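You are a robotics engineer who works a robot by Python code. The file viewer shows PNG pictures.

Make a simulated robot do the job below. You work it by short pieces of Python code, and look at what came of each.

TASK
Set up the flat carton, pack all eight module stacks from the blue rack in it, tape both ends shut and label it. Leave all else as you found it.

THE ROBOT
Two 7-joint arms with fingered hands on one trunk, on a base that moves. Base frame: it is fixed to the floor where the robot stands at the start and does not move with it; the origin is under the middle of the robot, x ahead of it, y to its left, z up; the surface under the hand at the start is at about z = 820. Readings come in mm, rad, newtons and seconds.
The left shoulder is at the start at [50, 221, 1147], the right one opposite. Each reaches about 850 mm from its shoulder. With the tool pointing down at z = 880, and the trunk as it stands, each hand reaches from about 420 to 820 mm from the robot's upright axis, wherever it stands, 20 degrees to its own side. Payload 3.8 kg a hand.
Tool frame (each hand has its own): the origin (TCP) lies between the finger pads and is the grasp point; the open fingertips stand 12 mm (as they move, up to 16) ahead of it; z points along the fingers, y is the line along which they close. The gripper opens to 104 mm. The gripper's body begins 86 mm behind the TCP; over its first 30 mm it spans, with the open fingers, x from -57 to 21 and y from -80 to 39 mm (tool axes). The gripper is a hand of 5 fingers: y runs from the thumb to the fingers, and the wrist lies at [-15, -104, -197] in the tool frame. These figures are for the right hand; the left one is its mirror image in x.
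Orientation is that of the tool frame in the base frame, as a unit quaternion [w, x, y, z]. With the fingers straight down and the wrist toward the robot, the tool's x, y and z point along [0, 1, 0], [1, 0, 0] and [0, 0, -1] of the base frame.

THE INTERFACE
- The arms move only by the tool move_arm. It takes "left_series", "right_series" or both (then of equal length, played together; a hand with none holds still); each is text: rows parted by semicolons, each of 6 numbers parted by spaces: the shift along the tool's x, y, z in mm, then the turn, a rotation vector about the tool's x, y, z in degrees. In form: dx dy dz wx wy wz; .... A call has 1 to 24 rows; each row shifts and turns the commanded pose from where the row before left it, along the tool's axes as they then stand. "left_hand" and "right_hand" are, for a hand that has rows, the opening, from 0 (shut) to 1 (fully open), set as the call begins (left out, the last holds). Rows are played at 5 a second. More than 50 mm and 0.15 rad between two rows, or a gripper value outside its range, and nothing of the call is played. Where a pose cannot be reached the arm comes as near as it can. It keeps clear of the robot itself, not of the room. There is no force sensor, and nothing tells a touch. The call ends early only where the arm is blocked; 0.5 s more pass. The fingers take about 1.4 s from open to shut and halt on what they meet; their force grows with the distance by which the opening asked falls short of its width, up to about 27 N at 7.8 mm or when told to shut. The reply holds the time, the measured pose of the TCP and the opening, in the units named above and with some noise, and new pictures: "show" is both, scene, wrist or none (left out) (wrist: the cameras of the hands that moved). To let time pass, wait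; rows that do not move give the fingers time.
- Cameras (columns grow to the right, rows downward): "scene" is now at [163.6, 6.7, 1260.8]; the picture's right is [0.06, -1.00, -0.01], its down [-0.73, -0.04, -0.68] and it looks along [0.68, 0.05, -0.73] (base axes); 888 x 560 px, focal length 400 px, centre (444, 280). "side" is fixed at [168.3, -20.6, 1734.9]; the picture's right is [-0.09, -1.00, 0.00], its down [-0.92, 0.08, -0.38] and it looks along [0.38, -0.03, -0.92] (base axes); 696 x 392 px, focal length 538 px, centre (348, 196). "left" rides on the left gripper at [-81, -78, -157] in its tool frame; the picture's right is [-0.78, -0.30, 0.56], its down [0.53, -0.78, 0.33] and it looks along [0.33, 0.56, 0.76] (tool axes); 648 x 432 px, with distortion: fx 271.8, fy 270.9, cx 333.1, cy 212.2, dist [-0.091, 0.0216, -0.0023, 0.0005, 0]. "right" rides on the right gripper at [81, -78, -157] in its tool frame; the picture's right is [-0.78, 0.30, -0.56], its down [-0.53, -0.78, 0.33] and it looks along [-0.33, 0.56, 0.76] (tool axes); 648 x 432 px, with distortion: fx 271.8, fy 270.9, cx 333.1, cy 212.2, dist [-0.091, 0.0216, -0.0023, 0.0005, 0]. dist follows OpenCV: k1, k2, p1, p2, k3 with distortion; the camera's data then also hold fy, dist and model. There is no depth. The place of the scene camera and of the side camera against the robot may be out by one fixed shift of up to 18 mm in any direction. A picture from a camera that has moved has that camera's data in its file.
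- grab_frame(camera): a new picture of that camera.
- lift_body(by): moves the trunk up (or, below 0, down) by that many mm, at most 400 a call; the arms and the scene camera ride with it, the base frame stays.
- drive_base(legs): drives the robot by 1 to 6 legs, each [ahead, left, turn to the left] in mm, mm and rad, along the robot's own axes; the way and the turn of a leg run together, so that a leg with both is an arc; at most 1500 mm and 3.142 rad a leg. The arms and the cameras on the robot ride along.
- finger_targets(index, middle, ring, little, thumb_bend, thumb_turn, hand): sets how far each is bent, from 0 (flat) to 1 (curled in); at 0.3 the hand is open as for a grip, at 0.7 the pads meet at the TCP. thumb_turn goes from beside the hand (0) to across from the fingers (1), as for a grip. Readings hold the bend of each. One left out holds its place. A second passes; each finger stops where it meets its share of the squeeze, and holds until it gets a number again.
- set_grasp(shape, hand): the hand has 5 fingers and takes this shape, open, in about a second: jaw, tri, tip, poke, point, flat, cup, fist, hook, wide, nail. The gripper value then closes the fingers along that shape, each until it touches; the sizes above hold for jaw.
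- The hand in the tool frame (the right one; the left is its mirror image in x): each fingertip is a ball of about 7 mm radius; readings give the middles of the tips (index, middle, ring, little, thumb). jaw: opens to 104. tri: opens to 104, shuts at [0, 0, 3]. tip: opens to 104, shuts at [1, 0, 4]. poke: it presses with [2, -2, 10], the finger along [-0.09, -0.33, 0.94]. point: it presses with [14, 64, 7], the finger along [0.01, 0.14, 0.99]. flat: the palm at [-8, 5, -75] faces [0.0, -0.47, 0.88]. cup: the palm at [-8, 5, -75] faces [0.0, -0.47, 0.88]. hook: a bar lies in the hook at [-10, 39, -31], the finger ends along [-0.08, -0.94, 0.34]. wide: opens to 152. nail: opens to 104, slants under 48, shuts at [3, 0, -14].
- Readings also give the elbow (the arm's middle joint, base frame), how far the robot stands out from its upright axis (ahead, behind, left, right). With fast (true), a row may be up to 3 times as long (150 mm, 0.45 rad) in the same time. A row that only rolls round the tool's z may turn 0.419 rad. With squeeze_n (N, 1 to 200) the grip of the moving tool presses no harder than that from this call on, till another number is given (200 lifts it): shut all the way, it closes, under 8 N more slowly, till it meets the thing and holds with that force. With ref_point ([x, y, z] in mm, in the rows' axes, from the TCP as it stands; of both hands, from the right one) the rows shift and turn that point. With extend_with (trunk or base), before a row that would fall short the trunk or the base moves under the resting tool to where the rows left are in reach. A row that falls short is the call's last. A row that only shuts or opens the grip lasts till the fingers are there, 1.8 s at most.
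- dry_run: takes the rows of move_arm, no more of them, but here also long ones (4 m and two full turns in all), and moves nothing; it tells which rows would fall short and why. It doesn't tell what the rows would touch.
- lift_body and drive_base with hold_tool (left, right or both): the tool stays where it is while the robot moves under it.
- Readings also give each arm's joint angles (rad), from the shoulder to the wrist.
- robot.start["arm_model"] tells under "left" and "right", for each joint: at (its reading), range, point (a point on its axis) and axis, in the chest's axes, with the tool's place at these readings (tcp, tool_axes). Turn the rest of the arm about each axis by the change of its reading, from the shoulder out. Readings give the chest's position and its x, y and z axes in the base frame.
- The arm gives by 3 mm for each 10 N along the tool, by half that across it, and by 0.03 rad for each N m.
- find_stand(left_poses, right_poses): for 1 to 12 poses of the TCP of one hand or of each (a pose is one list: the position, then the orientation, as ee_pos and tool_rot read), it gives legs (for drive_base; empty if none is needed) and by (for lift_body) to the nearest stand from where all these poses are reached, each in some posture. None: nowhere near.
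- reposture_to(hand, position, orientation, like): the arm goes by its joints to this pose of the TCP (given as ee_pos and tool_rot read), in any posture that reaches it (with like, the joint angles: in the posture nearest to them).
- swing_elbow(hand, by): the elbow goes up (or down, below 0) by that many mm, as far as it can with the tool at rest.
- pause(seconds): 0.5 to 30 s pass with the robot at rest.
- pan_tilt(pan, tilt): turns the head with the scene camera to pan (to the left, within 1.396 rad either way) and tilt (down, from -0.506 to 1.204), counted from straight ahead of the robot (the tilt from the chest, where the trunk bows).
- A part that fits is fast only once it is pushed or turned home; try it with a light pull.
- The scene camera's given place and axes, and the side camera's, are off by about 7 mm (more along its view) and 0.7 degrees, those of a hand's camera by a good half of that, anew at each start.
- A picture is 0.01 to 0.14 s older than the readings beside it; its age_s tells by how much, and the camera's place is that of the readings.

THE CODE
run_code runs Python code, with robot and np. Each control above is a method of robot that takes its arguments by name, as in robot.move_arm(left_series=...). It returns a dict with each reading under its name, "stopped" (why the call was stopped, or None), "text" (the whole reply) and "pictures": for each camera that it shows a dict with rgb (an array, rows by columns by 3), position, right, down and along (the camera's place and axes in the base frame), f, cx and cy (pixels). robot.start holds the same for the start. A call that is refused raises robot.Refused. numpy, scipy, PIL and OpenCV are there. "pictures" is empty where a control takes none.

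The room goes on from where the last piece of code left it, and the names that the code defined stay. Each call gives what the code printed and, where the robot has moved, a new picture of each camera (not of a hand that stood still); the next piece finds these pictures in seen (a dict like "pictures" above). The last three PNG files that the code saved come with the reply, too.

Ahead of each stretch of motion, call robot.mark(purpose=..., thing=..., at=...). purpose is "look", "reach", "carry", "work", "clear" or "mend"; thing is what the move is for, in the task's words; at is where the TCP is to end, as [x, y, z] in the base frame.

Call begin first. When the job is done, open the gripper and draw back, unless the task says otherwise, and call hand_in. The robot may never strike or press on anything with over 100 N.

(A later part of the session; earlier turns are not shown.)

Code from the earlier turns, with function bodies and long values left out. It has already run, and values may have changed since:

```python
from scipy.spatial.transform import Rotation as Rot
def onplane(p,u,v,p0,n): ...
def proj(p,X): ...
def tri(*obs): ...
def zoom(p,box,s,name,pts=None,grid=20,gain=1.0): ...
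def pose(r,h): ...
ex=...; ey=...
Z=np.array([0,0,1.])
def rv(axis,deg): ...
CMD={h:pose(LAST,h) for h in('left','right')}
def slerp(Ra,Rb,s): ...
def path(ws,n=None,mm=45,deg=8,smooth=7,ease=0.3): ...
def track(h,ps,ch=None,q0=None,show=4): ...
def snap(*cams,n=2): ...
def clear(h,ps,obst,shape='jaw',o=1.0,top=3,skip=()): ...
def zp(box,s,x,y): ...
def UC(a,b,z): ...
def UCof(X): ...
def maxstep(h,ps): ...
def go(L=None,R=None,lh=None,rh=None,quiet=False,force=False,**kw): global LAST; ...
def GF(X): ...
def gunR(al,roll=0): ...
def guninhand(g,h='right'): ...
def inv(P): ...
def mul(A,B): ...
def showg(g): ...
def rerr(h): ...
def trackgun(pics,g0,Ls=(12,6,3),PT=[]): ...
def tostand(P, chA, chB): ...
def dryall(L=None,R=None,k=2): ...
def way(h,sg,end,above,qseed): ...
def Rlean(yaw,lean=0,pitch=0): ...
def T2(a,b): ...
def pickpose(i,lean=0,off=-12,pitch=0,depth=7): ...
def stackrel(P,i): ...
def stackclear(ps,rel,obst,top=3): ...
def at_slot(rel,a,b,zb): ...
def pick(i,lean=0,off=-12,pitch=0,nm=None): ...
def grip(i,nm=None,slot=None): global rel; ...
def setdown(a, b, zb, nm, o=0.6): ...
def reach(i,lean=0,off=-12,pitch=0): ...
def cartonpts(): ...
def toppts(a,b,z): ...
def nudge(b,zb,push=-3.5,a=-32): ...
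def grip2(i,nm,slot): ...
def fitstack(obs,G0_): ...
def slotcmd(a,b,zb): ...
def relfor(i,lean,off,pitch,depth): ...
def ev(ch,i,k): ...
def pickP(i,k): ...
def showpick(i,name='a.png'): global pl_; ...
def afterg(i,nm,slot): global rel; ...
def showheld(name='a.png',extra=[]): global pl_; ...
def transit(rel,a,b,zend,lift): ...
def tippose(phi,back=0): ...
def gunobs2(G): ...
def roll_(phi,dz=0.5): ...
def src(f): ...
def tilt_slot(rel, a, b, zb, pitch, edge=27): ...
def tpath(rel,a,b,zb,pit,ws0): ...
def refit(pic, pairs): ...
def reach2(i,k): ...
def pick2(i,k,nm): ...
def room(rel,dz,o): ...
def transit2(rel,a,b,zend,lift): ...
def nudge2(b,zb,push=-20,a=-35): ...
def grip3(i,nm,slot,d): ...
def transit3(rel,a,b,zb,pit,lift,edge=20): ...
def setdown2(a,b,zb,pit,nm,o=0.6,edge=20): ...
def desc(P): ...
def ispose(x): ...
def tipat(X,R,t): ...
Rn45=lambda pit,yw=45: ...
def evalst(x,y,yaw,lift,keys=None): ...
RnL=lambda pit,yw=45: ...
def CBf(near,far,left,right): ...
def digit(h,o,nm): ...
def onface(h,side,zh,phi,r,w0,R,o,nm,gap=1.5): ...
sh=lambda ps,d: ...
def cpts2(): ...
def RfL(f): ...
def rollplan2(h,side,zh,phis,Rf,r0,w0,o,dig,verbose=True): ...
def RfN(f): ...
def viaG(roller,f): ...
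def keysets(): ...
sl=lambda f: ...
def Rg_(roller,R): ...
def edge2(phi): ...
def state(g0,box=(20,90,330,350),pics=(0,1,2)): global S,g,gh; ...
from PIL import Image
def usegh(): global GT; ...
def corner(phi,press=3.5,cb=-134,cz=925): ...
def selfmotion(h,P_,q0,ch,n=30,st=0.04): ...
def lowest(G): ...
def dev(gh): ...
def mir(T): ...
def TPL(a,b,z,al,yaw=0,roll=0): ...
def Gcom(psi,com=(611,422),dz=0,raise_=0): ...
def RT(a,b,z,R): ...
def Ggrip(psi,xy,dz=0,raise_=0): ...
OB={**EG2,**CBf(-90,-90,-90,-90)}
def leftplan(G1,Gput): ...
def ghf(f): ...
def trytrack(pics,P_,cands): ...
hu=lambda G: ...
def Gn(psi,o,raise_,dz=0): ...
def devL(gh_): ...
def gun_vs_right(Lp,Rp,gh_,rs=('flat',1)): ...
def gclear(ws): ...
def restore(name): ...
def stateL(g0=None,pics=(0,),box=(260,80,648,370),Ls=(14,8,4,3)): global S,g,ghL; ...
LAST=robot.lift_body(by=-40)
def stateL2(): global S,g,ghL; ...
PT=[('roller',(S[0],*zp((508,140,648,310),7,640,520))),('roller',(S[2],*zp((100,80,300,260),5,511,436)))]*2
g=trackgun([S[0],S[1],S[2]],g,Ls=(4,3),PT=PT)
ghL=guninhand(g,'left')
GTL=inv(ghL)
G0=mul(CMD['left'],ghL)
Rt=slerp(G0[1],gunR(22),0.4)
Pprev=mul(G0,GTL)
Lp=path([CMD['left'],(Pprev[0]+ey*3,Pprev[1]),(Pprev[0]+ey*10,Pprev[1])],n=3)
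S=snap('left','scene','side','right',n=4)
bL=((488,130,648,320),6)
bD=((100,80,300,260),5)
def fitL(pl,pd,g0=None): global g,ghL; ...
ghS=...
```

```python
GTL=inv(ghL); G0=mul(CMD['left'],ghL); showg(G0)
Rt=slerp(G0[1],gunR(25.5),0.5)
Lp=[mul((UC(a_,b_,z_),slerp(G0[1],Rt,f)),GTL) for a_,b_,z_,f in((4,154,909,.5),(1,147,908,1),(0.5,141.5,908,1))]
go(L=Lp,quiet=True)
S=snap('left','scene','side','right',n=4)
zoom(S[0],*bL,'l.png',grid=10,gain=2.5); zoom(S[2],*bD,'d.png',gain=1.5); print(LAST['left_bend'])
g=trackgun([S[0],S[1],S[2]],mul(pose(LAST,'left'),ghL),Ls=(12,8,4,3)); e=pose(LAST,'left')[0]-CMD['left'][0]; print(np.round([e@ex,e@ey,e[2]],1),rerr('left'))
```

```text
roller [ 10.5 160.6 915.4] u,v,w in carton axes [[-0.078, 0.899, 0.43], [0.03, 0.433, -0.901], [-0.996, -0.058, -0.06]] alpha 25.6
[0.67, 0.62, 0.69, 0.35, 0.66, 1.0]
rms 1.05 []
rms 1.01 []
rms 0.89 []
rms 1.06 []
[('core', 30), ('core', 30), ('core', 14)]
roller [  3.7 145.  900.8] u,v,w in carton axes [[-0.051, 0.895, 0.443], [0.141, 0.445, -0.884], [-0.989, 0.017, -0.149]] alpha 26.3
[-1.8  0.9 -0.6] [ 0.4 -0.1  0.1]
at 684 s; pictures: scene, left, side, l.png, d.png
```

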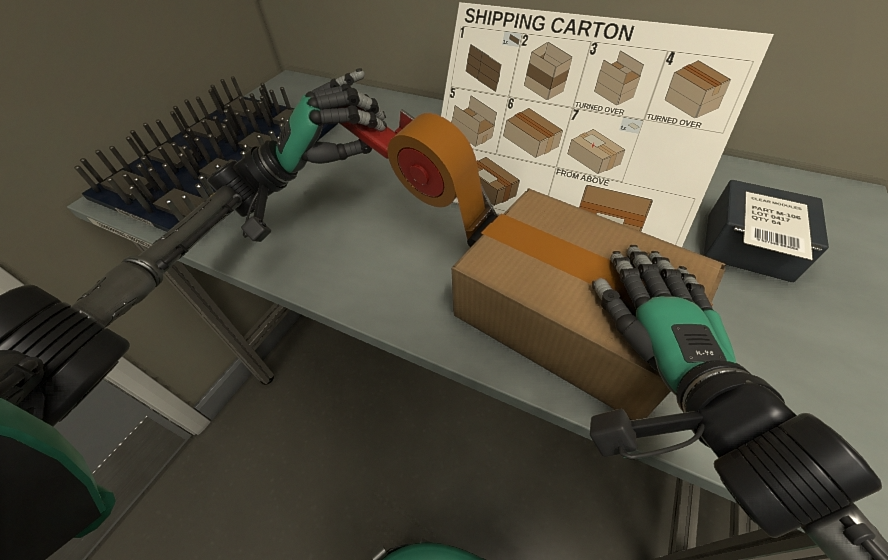

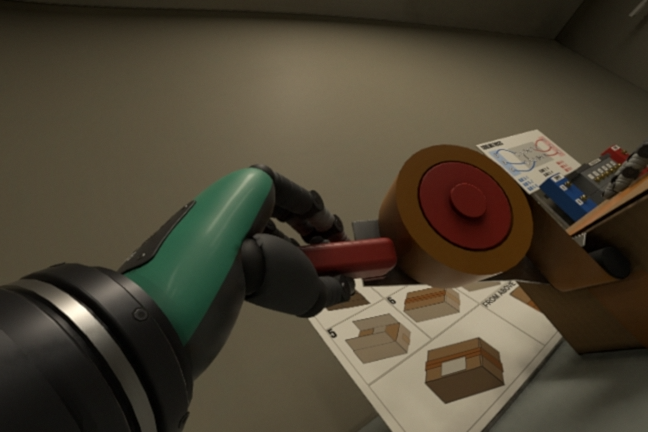

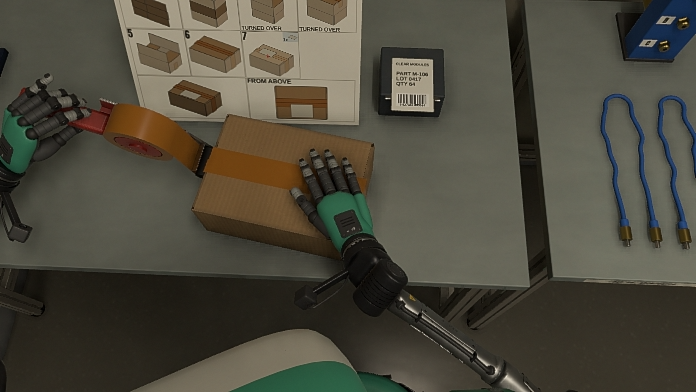

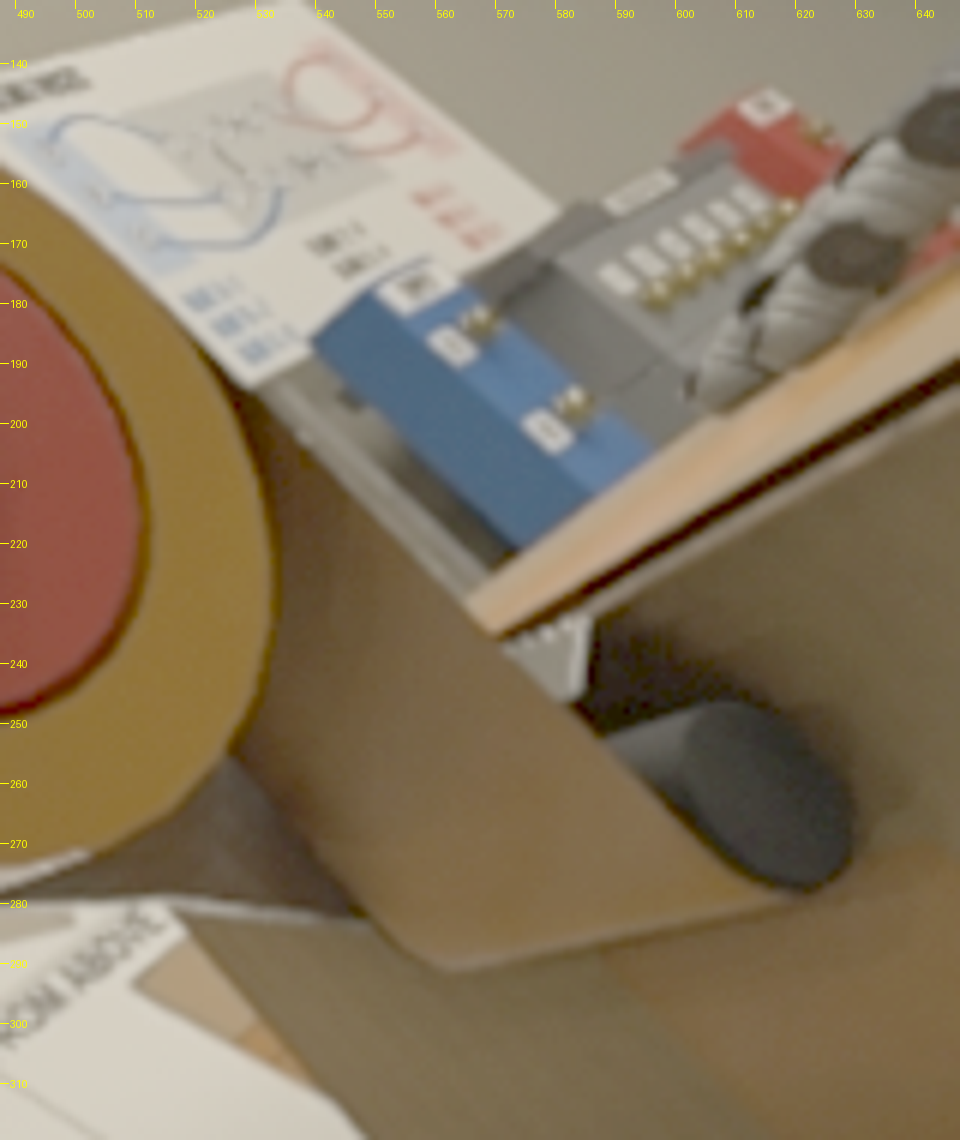

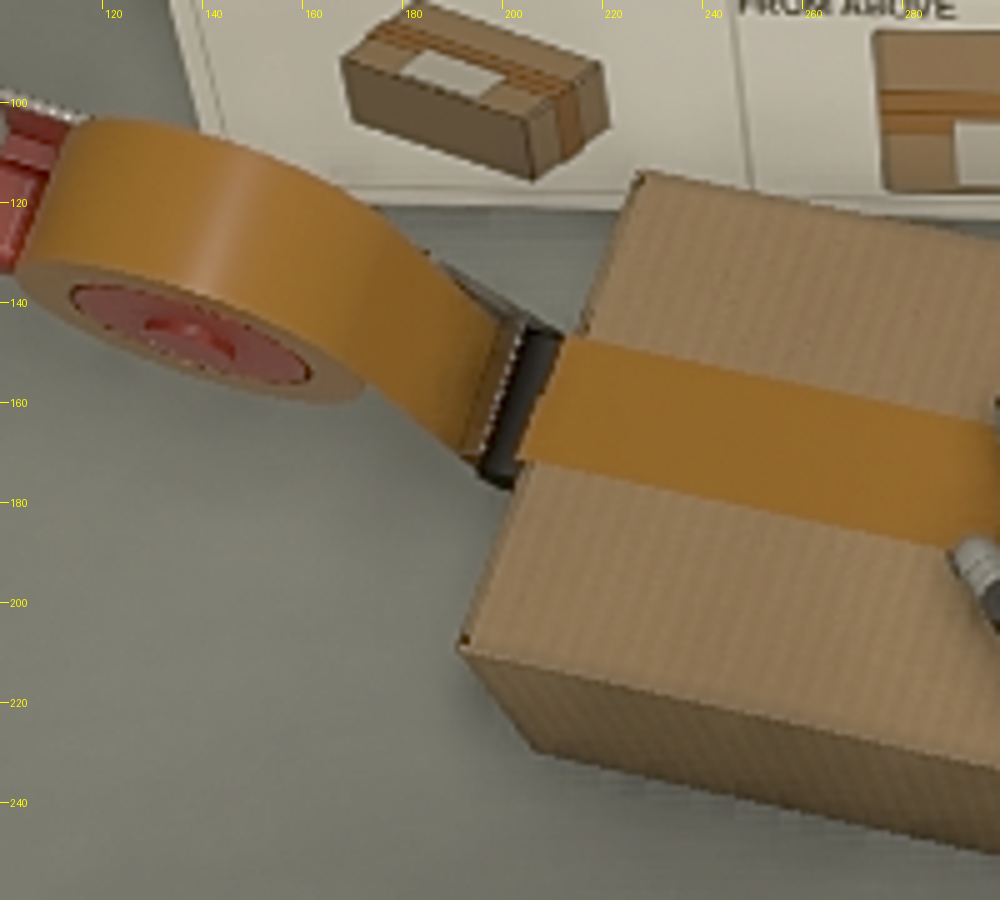

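```python
fitL((770,795),(497,480),g)
Sx=snap('left',n=24)
box=(568,200,648,310); pts=[UC(a_,135,z_) for a_ in(-24,0,24) for z_ in(919,899,879)]
zoom(Sx,box,11,'l.png',gain=3.2,grid=10,pts=proj(Sx,pts))
im=Sx['rgb'].astype(float)[box[1]:box[3],box[0]:box[2]]; from scipy.ndimage import gaussian_filter
r_=gaussian_filter(im[...,0],1); g_=gaussian_filter(im[...,1],1); ch_=np.clip(((r_-g_)/(r_+4))*600,0,255).astype(np.uint8)
Image.fromarray(ch_).resize((880,1210),Image.NEAREST).save('c.png')
```

```text
roller face [-25.  151.4 892.8]
rms 1.16 []
rms 1.26 []
rms 1.18 []
rms 1.16 []
[('core', 30), ('core', 30), ('core', 13)]
roller [  0.7 149.7 895.6] u,v,w in carton axes [[-0.032, 0.869, 0.494], [0.124, 0.494, -0.861], [-0.992, 0.033, -0.124]] alpha 29.6
[202.7  -3.3  -1.3] [[0.72, 0.3, -0.63], [0.36, -0.93, -0.03], [-0.59, -0.2, -0.78]]
at 684 s; pictures: l.png, c.png
```

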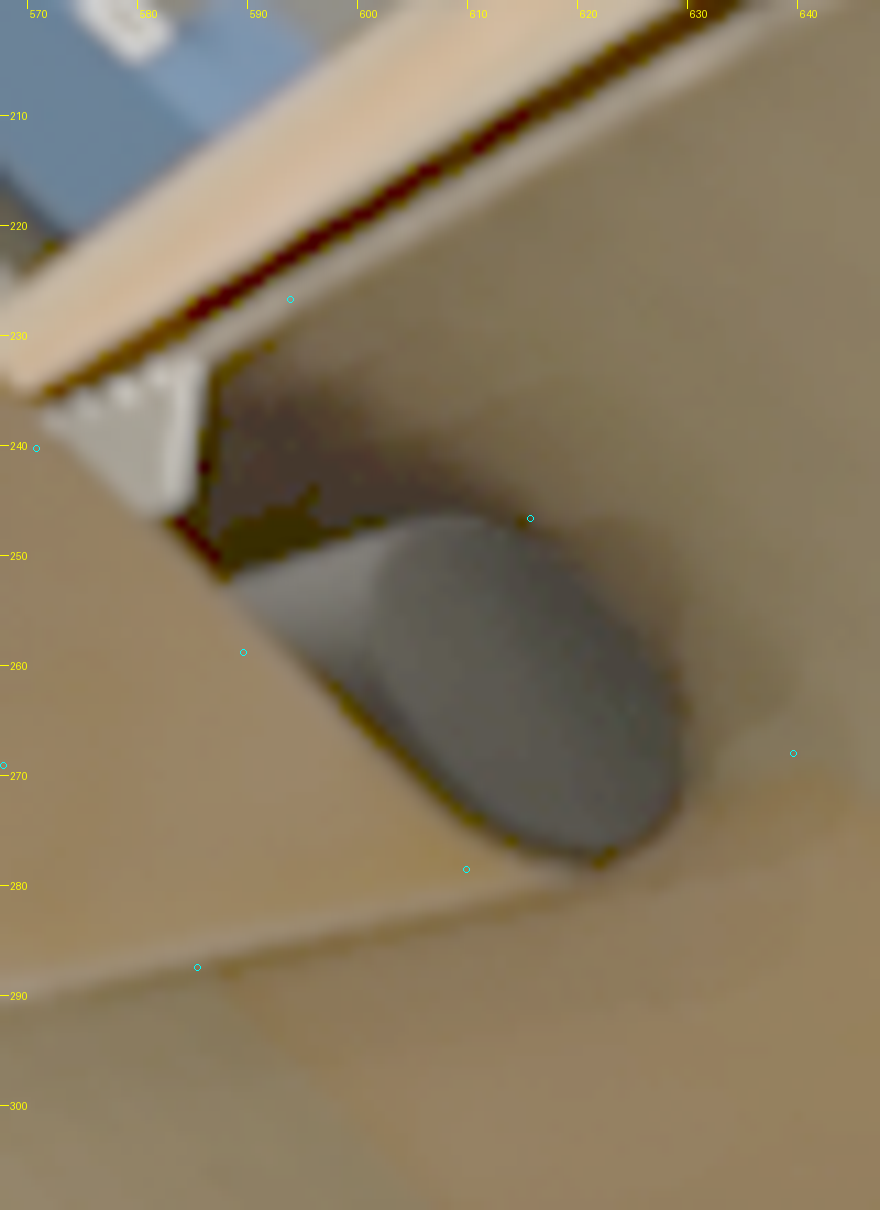

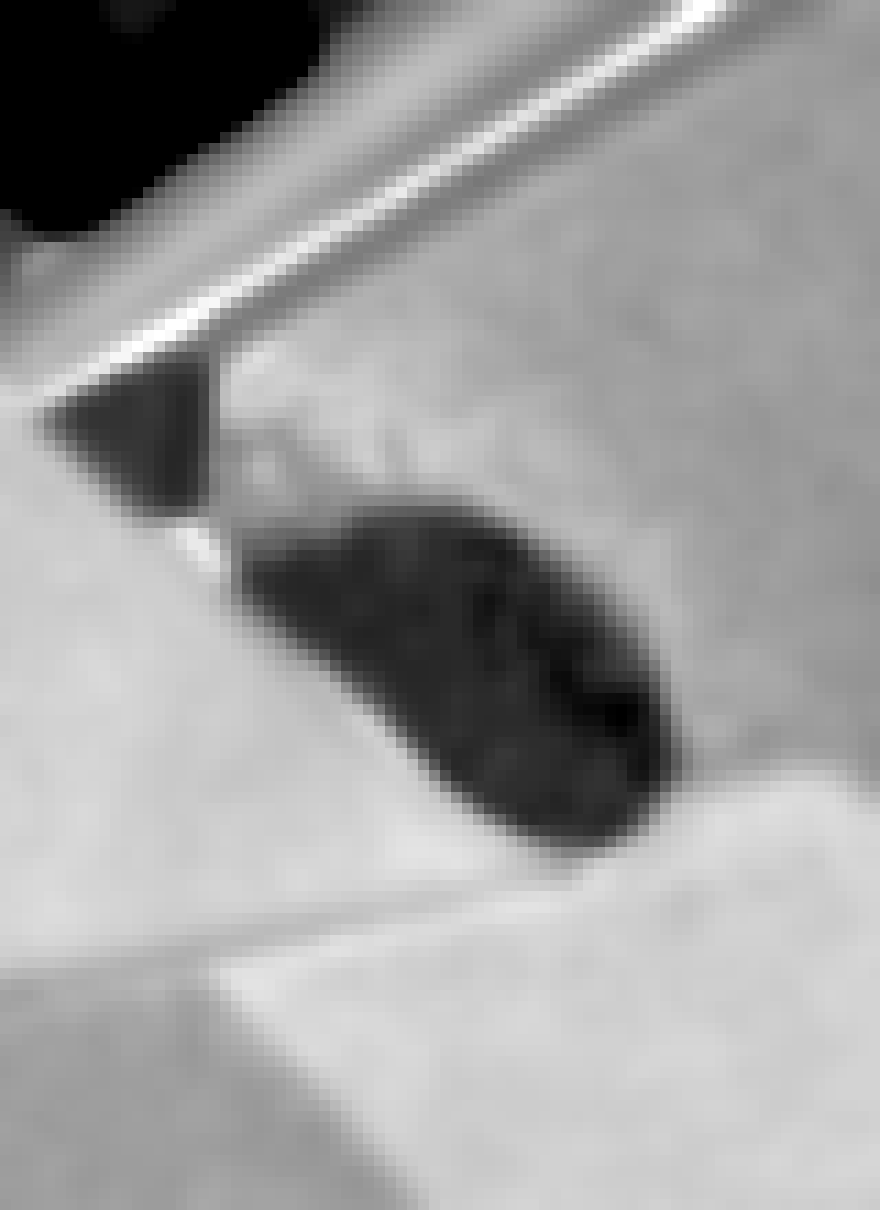

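```python
GTL=inv(ghL); G0=mul(CMD['left'],ghL); showg(G0)
Rt=slerp(G0[1],gunR(24),0.8)
b0=UCof(G0[0])[1]
Lp=[mul((UC(a_,b_,z_),slerp(G0[1],Rt,f)),GTL) for a_,b_,z_,f in((1,b0-2,899,.35),(0.5,b0-3.5,904,.7),(0,b0-4.5,909,1))]
print(track('left',Lp,show=2)[1:]); clear('left',Lp,OB,'jaw',0.3)
go(L=Lp,quiet=True)
S=snap('left','scene','side','right',n=8)
zoom(S[0],*bL,'l.png',grid=10,gain=3); zoom(S[2],*bD,'d.png',gain=1.5); print(LAST['left_bend'])
g=trackgun([S[0],S[1],S[2]],mul(pose(LAST,'left'),ghL),Ls=(12,8,4,3)); e=pose(LAST,'left')[0]-CMD['left'][0]; print(np.round([e@ex,e@ey,e[2]],1),rerr('left'))
```

```text
roller [  2.2 148.  897.5] u,v,w in carton axes [[-0.031, 0.873, 0.487], [0.124, 0.487, -0.865], [-0.992, 0.033, -0.123]] alpha 29.2
left 0 [651.5 372.3 996.4] [0.55, 0.8, -0.34, 0.99, -0.16, 1.3, 1.14] e 0 0 elb [ 236.  487. 1012.] wr [548. 560. 934.]
left 2 [654.4 373.4 997.9] [0.52, 0.83, -0.34, 1.04, -0.14, 1.22, 1.2] e 0 0 elb [ 229.  492. 1013.] wr [543. 558. 939.]
(np.float64(0.0013075404173131697), np.float64(0.7079898256265191))
left clear: [((57, 'wrist', 0), 'table'), ((80, 'wrist', 0), 'rack'), ((150, 'thumb', 1), 'sign')]
[0.68, 0.62, 0.7, 0.34, 0.67, 1.0]
rms 1.05 []
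rms 0.97 []
rms 0.95 []
rms 0.95 []
[('core', 30), ('core', 30), ('core', 17)]
roller [  1.1 146.3 901.1] u,v,w in carton axes [[-0.017, 0.902, 0.432], [0.108, 0.431, -0.896], [-0.994, 0.031, -0.105]] alpha 25.6
[-0.3  0.6 -2.5] [ 1.1 -0.3  0.1]
at 686 s; pictures: scene, left, side, l.png, d.png
```

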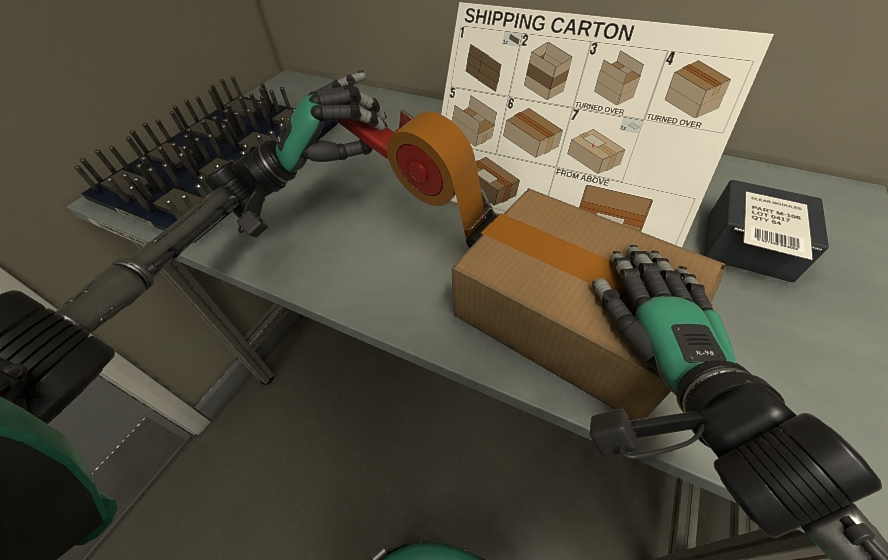

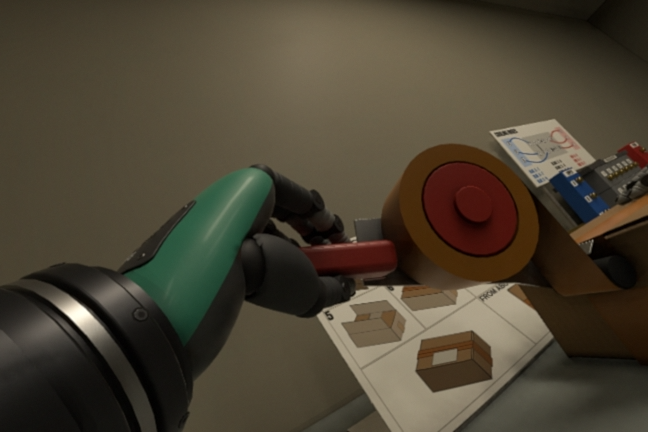

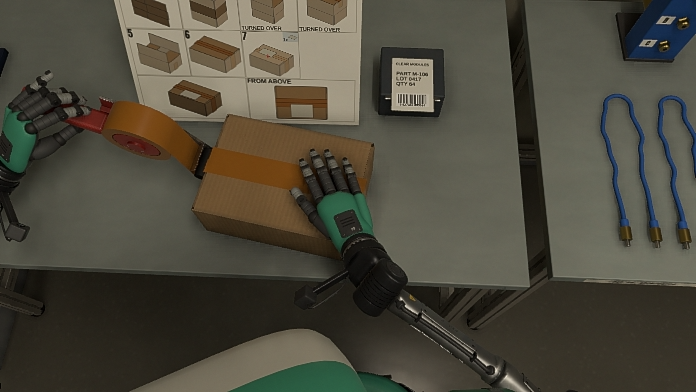

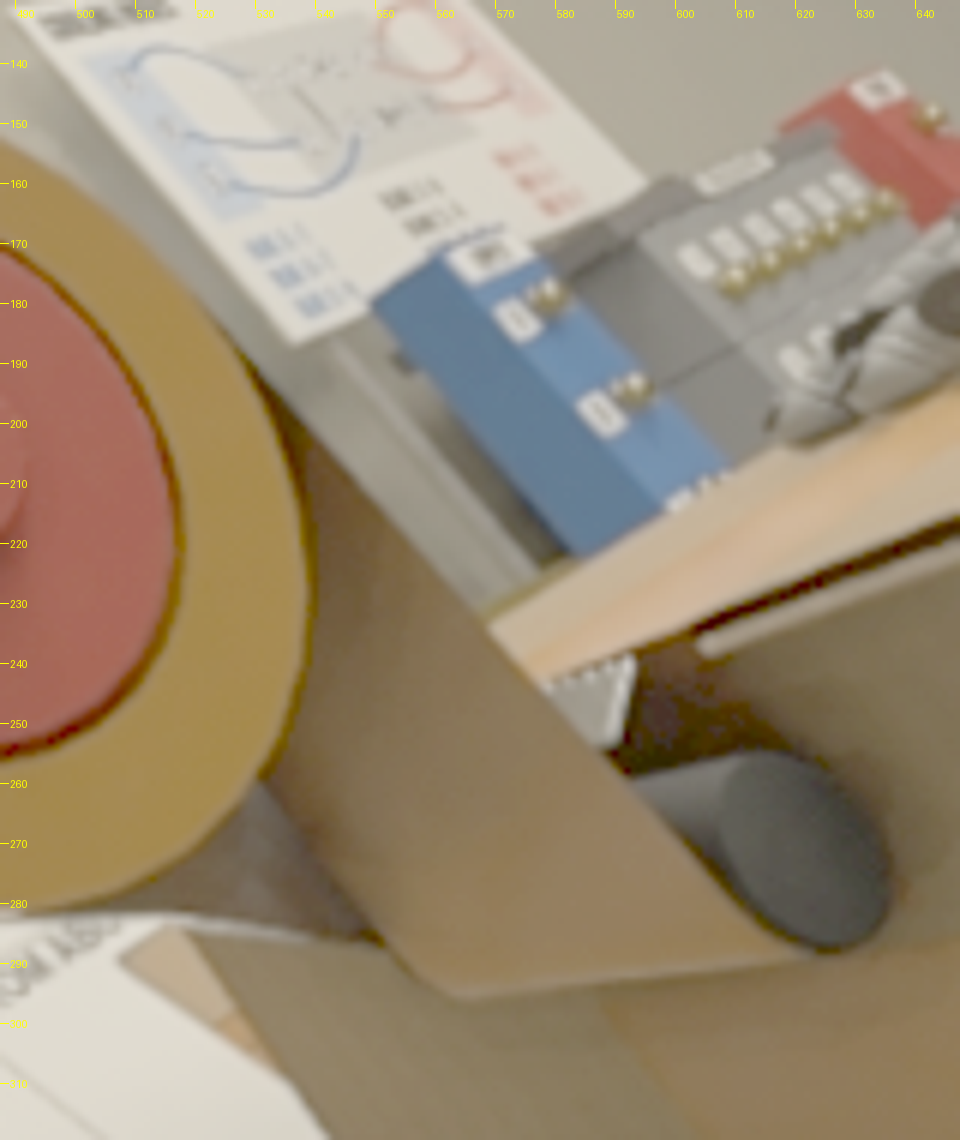

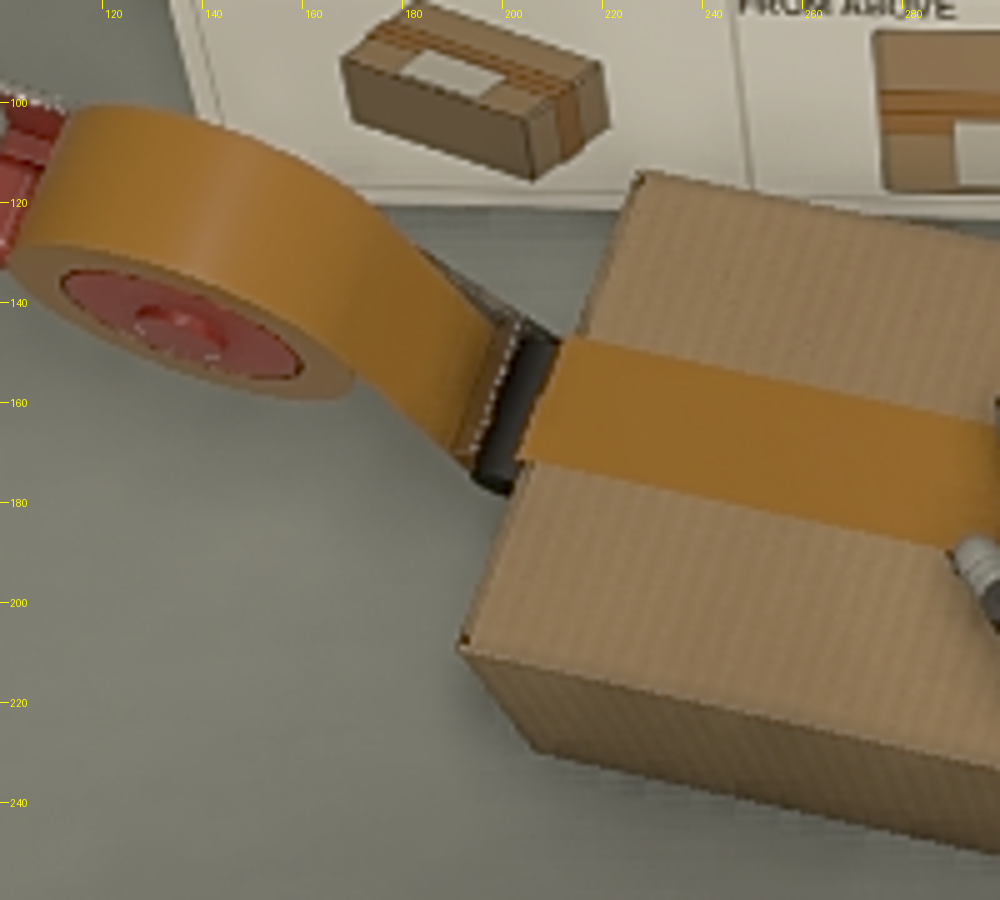

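```python
p,R=CMD['left']
Lp=[(p-Z*d_-ey*k_,R) for d_,k_ in((5,0.3),(12,0.5),(20,0.5),(27,0.5))]
clear('left',Lp,OB,'jaw',0.3)
go(L=Lp,quiet=True)
S=snap('left','scene','side','right',n=12)
zoom(S[0],*bL,'l.png',grid=10,gain=3); zoom(S[2],*bD,'d.png',gain=1.5); print(LAST['left_bend'])
g=trackgun([S[0],S[1],S[2]],(g[0]-Z*27,g[1]),Ls=(12,8,4,3)); e=pose(LAST,'left')[0]-CMD['left'][0]; print(np.round([e@ex,e@ey,e[2]],1),rerr('left'))
def chroma(pic,box,s,name):
    im=pic['rgb'].astype(float)[box[1]:box[3],box[0]:box[2]]; r_=gaussian_filter(im[...,0],.8); g_=gaussian_filter(im[...,1],.8)
    Image.fromarray(np.clip(((r_-g_)/(r_+4)-0.15)*900,0,255).astype(np.uint8)).resize(((box[2]-box[0])*s,(box[3]-box[1])*s),Image.BICUBIC).save(name)
chroma(S[0],bL[0],6,'c.png')
```

```text
left clear: [((35, 'wrist', 3), 'table'), ((77, 'wrist', 3), 'rack'), ((136, 'thumb', 3), 'sign')]
[0.68, 0.62, 0.7, 0.34, 0.67, 1.0]
rms 0.87 []
rms 0.91 []
rms 0.91 []
rms 0.88 []
[('core', 30), ('core', 30), ('core', 13)]
roller [  0.9 148.5 875.2] u,v,w in carton axes [[-0.019, 0.896, 0.443], [0.099, 0.442, -0.891], [-0.995, 0.027, -0.097]] alpha 26.3
[-0.3  2.8  0.5] [ 0.8 -0.3  0.4]
at 687 s; pictures: scene, left, side, l.png, d.png, c.png
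```

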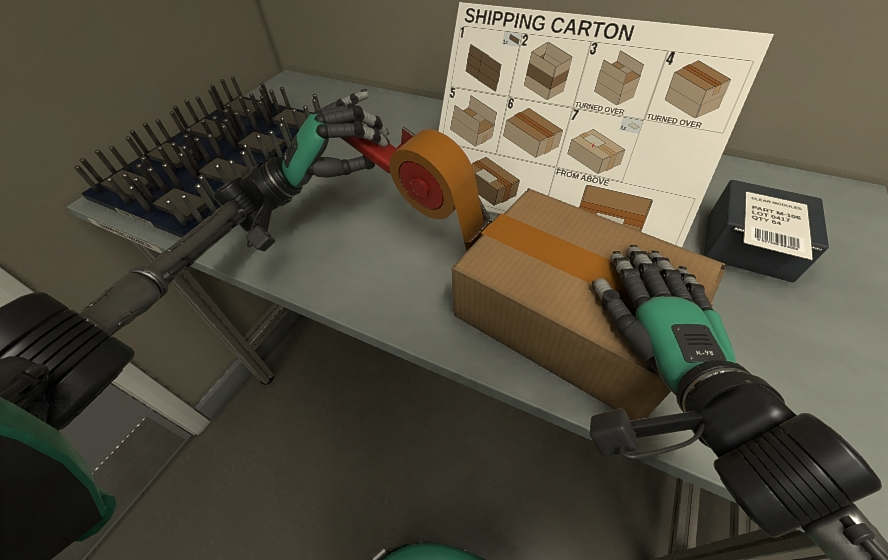

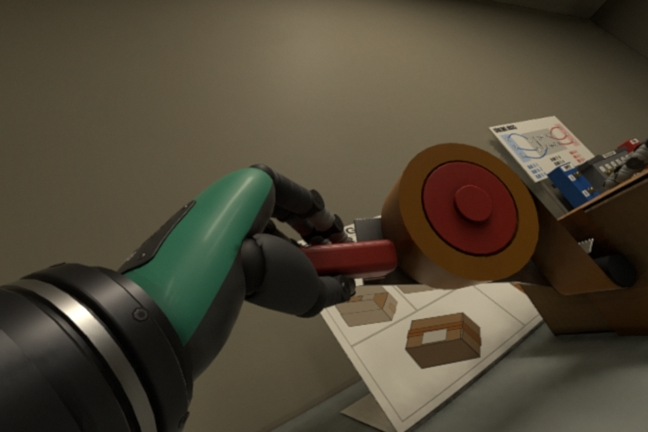

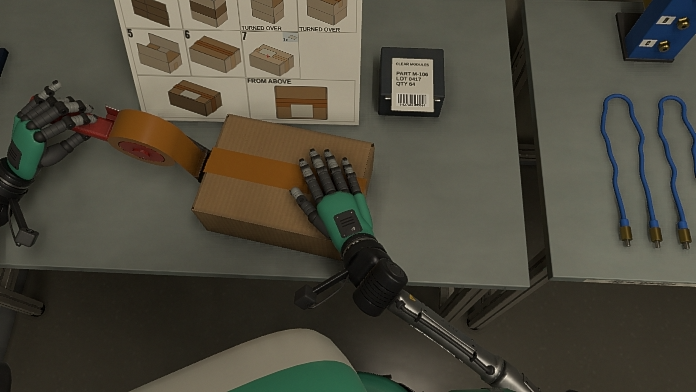

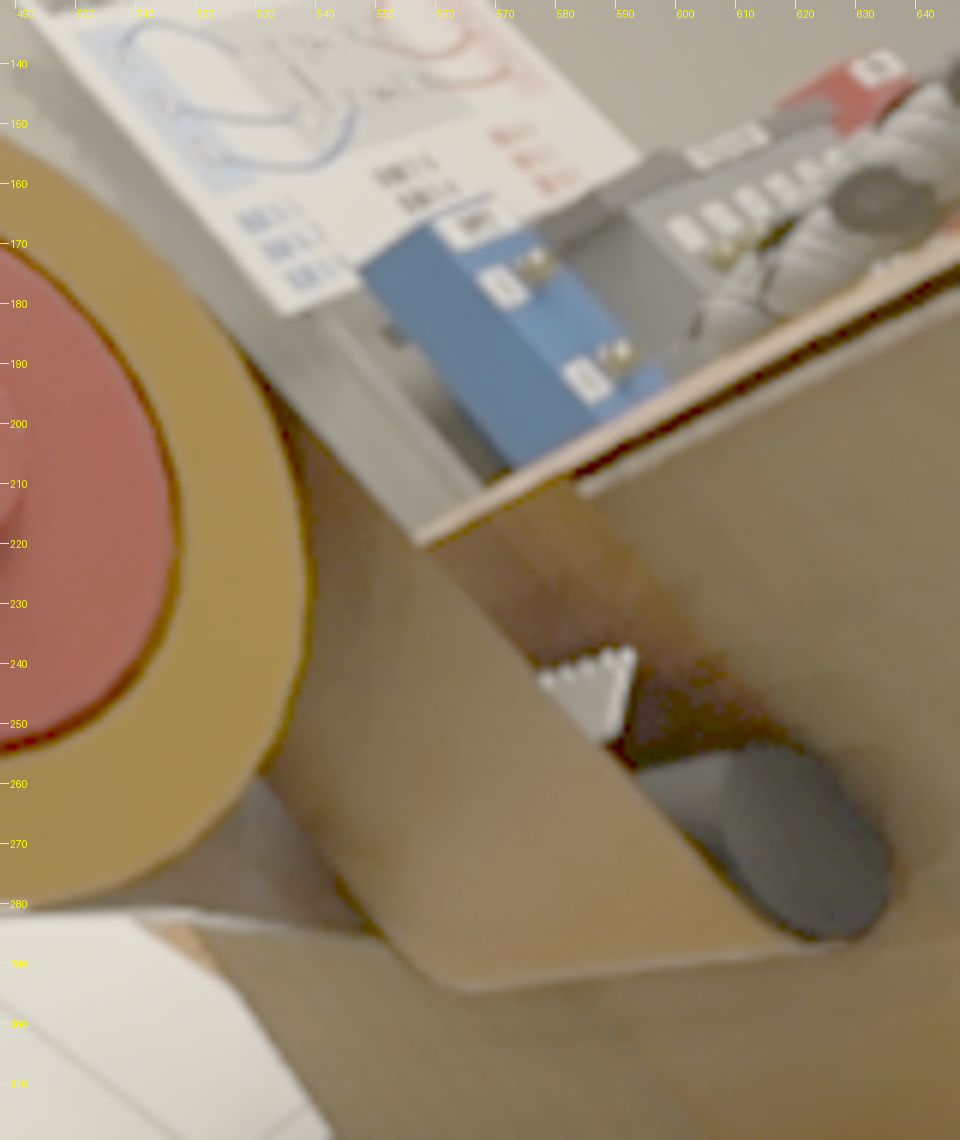

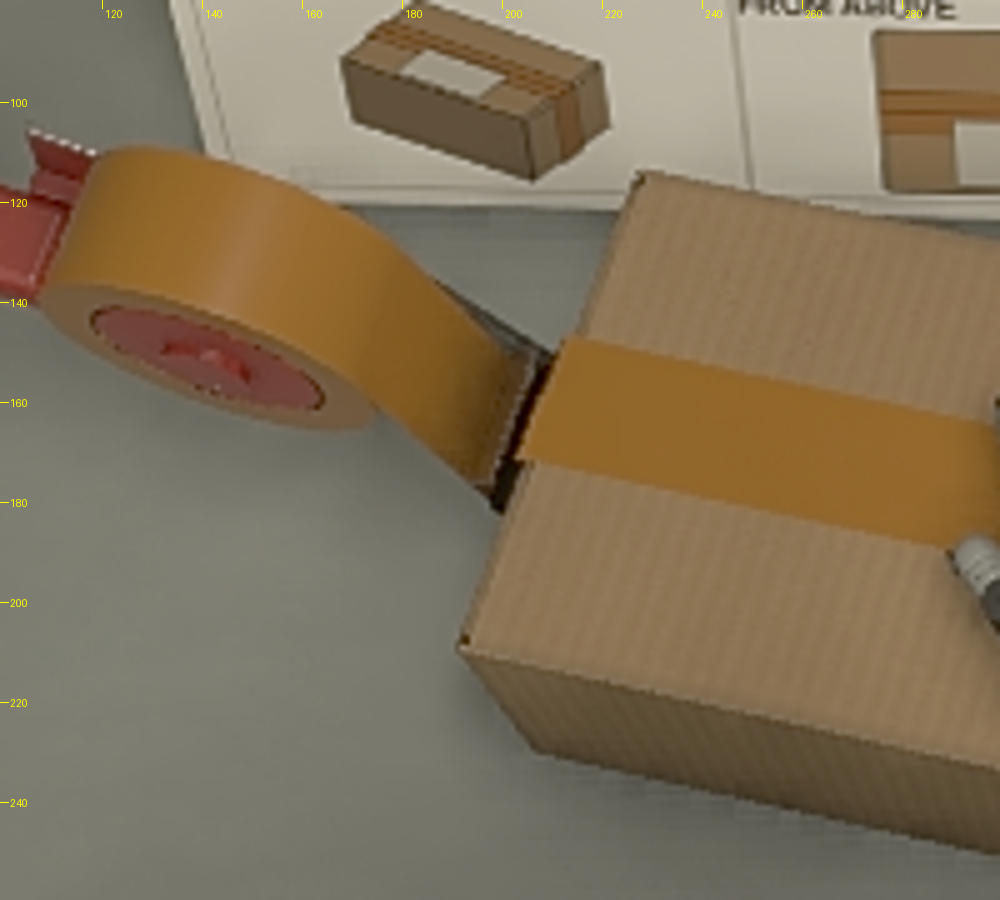

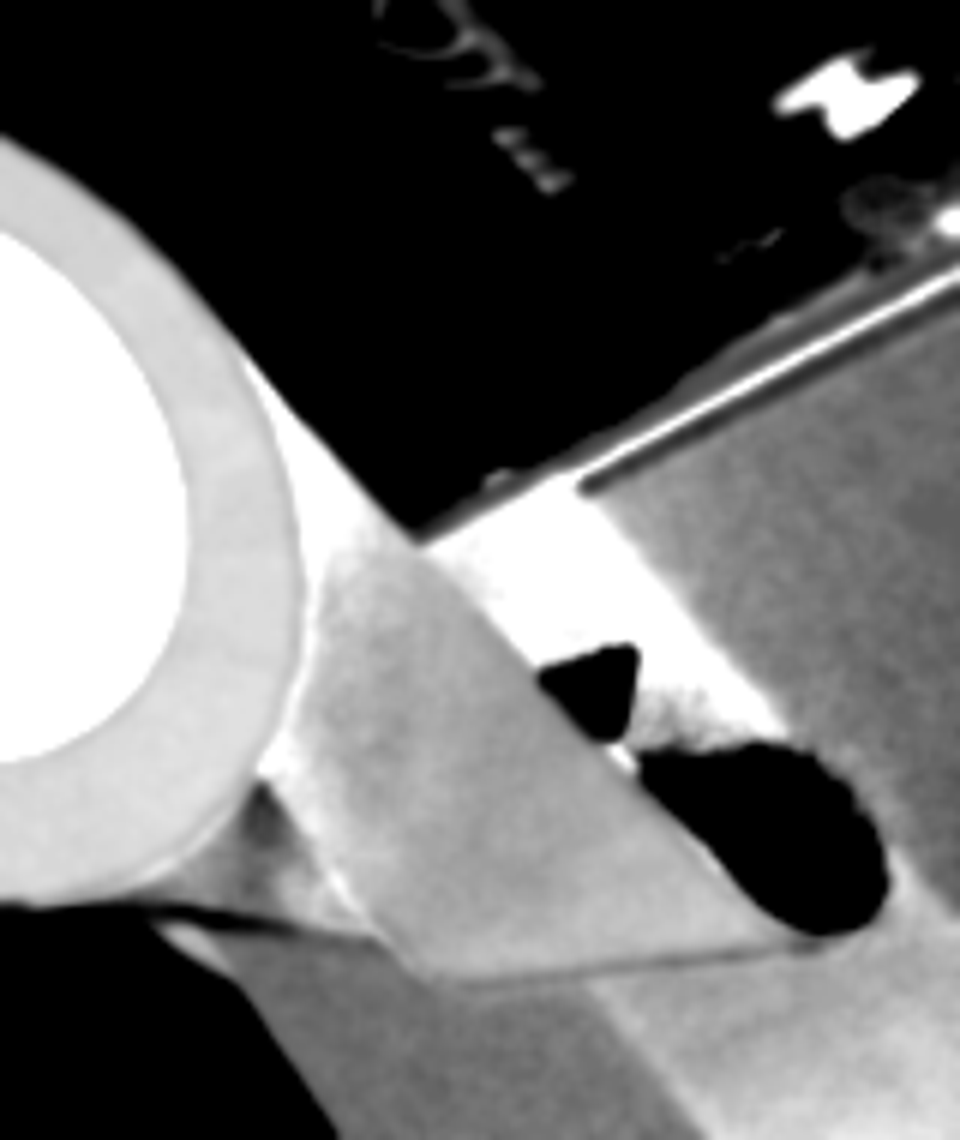

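```python
r0=UC(0.5,148,872); P0=CMD['left']
def tiltL(d,dz=0,db=0):
    Rr_=rv(ex,d); return (r0+Rr_@(P0[0]-r0)+Z*dz+ey*db,Rr_@P0[1])
Lp=[tiltL(0,-5),tiltL(6,-6),tiltL(12,-6,.3),tiltL(18,-6,.6),tiltL(24,-6,1),tiltL(30,-6,1)]
Lq=[tiltL(35,-6,1.5),tiltL(39,-6,2)]
print(maxstep('left',Lp+Lq),track('left',Lp+Lq,show=0)[1:]); clear('left',Lp+Lq,OB,'jaw',0.3)
robot.mark(purpose='work',thing='tape: tilt the gun to cut it',at=Lq[-1][0].round().tolist())
go(L=Lp,quiet=True)
S=snap('left','scene','side','right',n=8)
zoom(S[0],*bL,'l.png',grid=10,gain=3); zoom(S[2],(100,60,300,240),5,'d.png',gain=1.5); print(LAST['left_bend'])
g=trackgun([S[0],S[1],S[2]],(g[0]-Z*6,rv(ex,30)@g[1]),Ls=(12,8,4,3)); e=pose(LAST,'left')[0]-CMD['left'][0]; print(np.round([e@ex,e@ey,e[2]],1),rerr('left'))
zoom(S[3],(60,0,320,170),5,'r.png',gain=2.0)
```

```text
(np.float64(21.2), np.float64(6.0)) (np.float64(0.0014032968021045942), np.float64(0.7096517456051623))
left clear: [((30, 'wrist', 0), 'table'), ((77, 'wrist', 0), 'rack'), ((134, 'thumb', 0), 'sign')]
[0.69, 0.62, 0.7, 0.34, 0.67, 1.0]
rms 1.01 []
rms 1.02 []
rms 0.81 []
rms 0.86 []
[('core', 30), ('core', 30), ('core', 12)]
roller [  3.5 144.2 867. ] u,v,w in carton axes [[-0.032, 0.576, 0.817], [0.143, 0.811, -0.567], [-0.989, 0.099, -0.108]] alpha 54.8
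[ 0.6  0.8 -1.8] [ 1.2 -0.3  0.4]
at 689 s; pictures: scene, right, left, side, l.png, d.png, r.png
```

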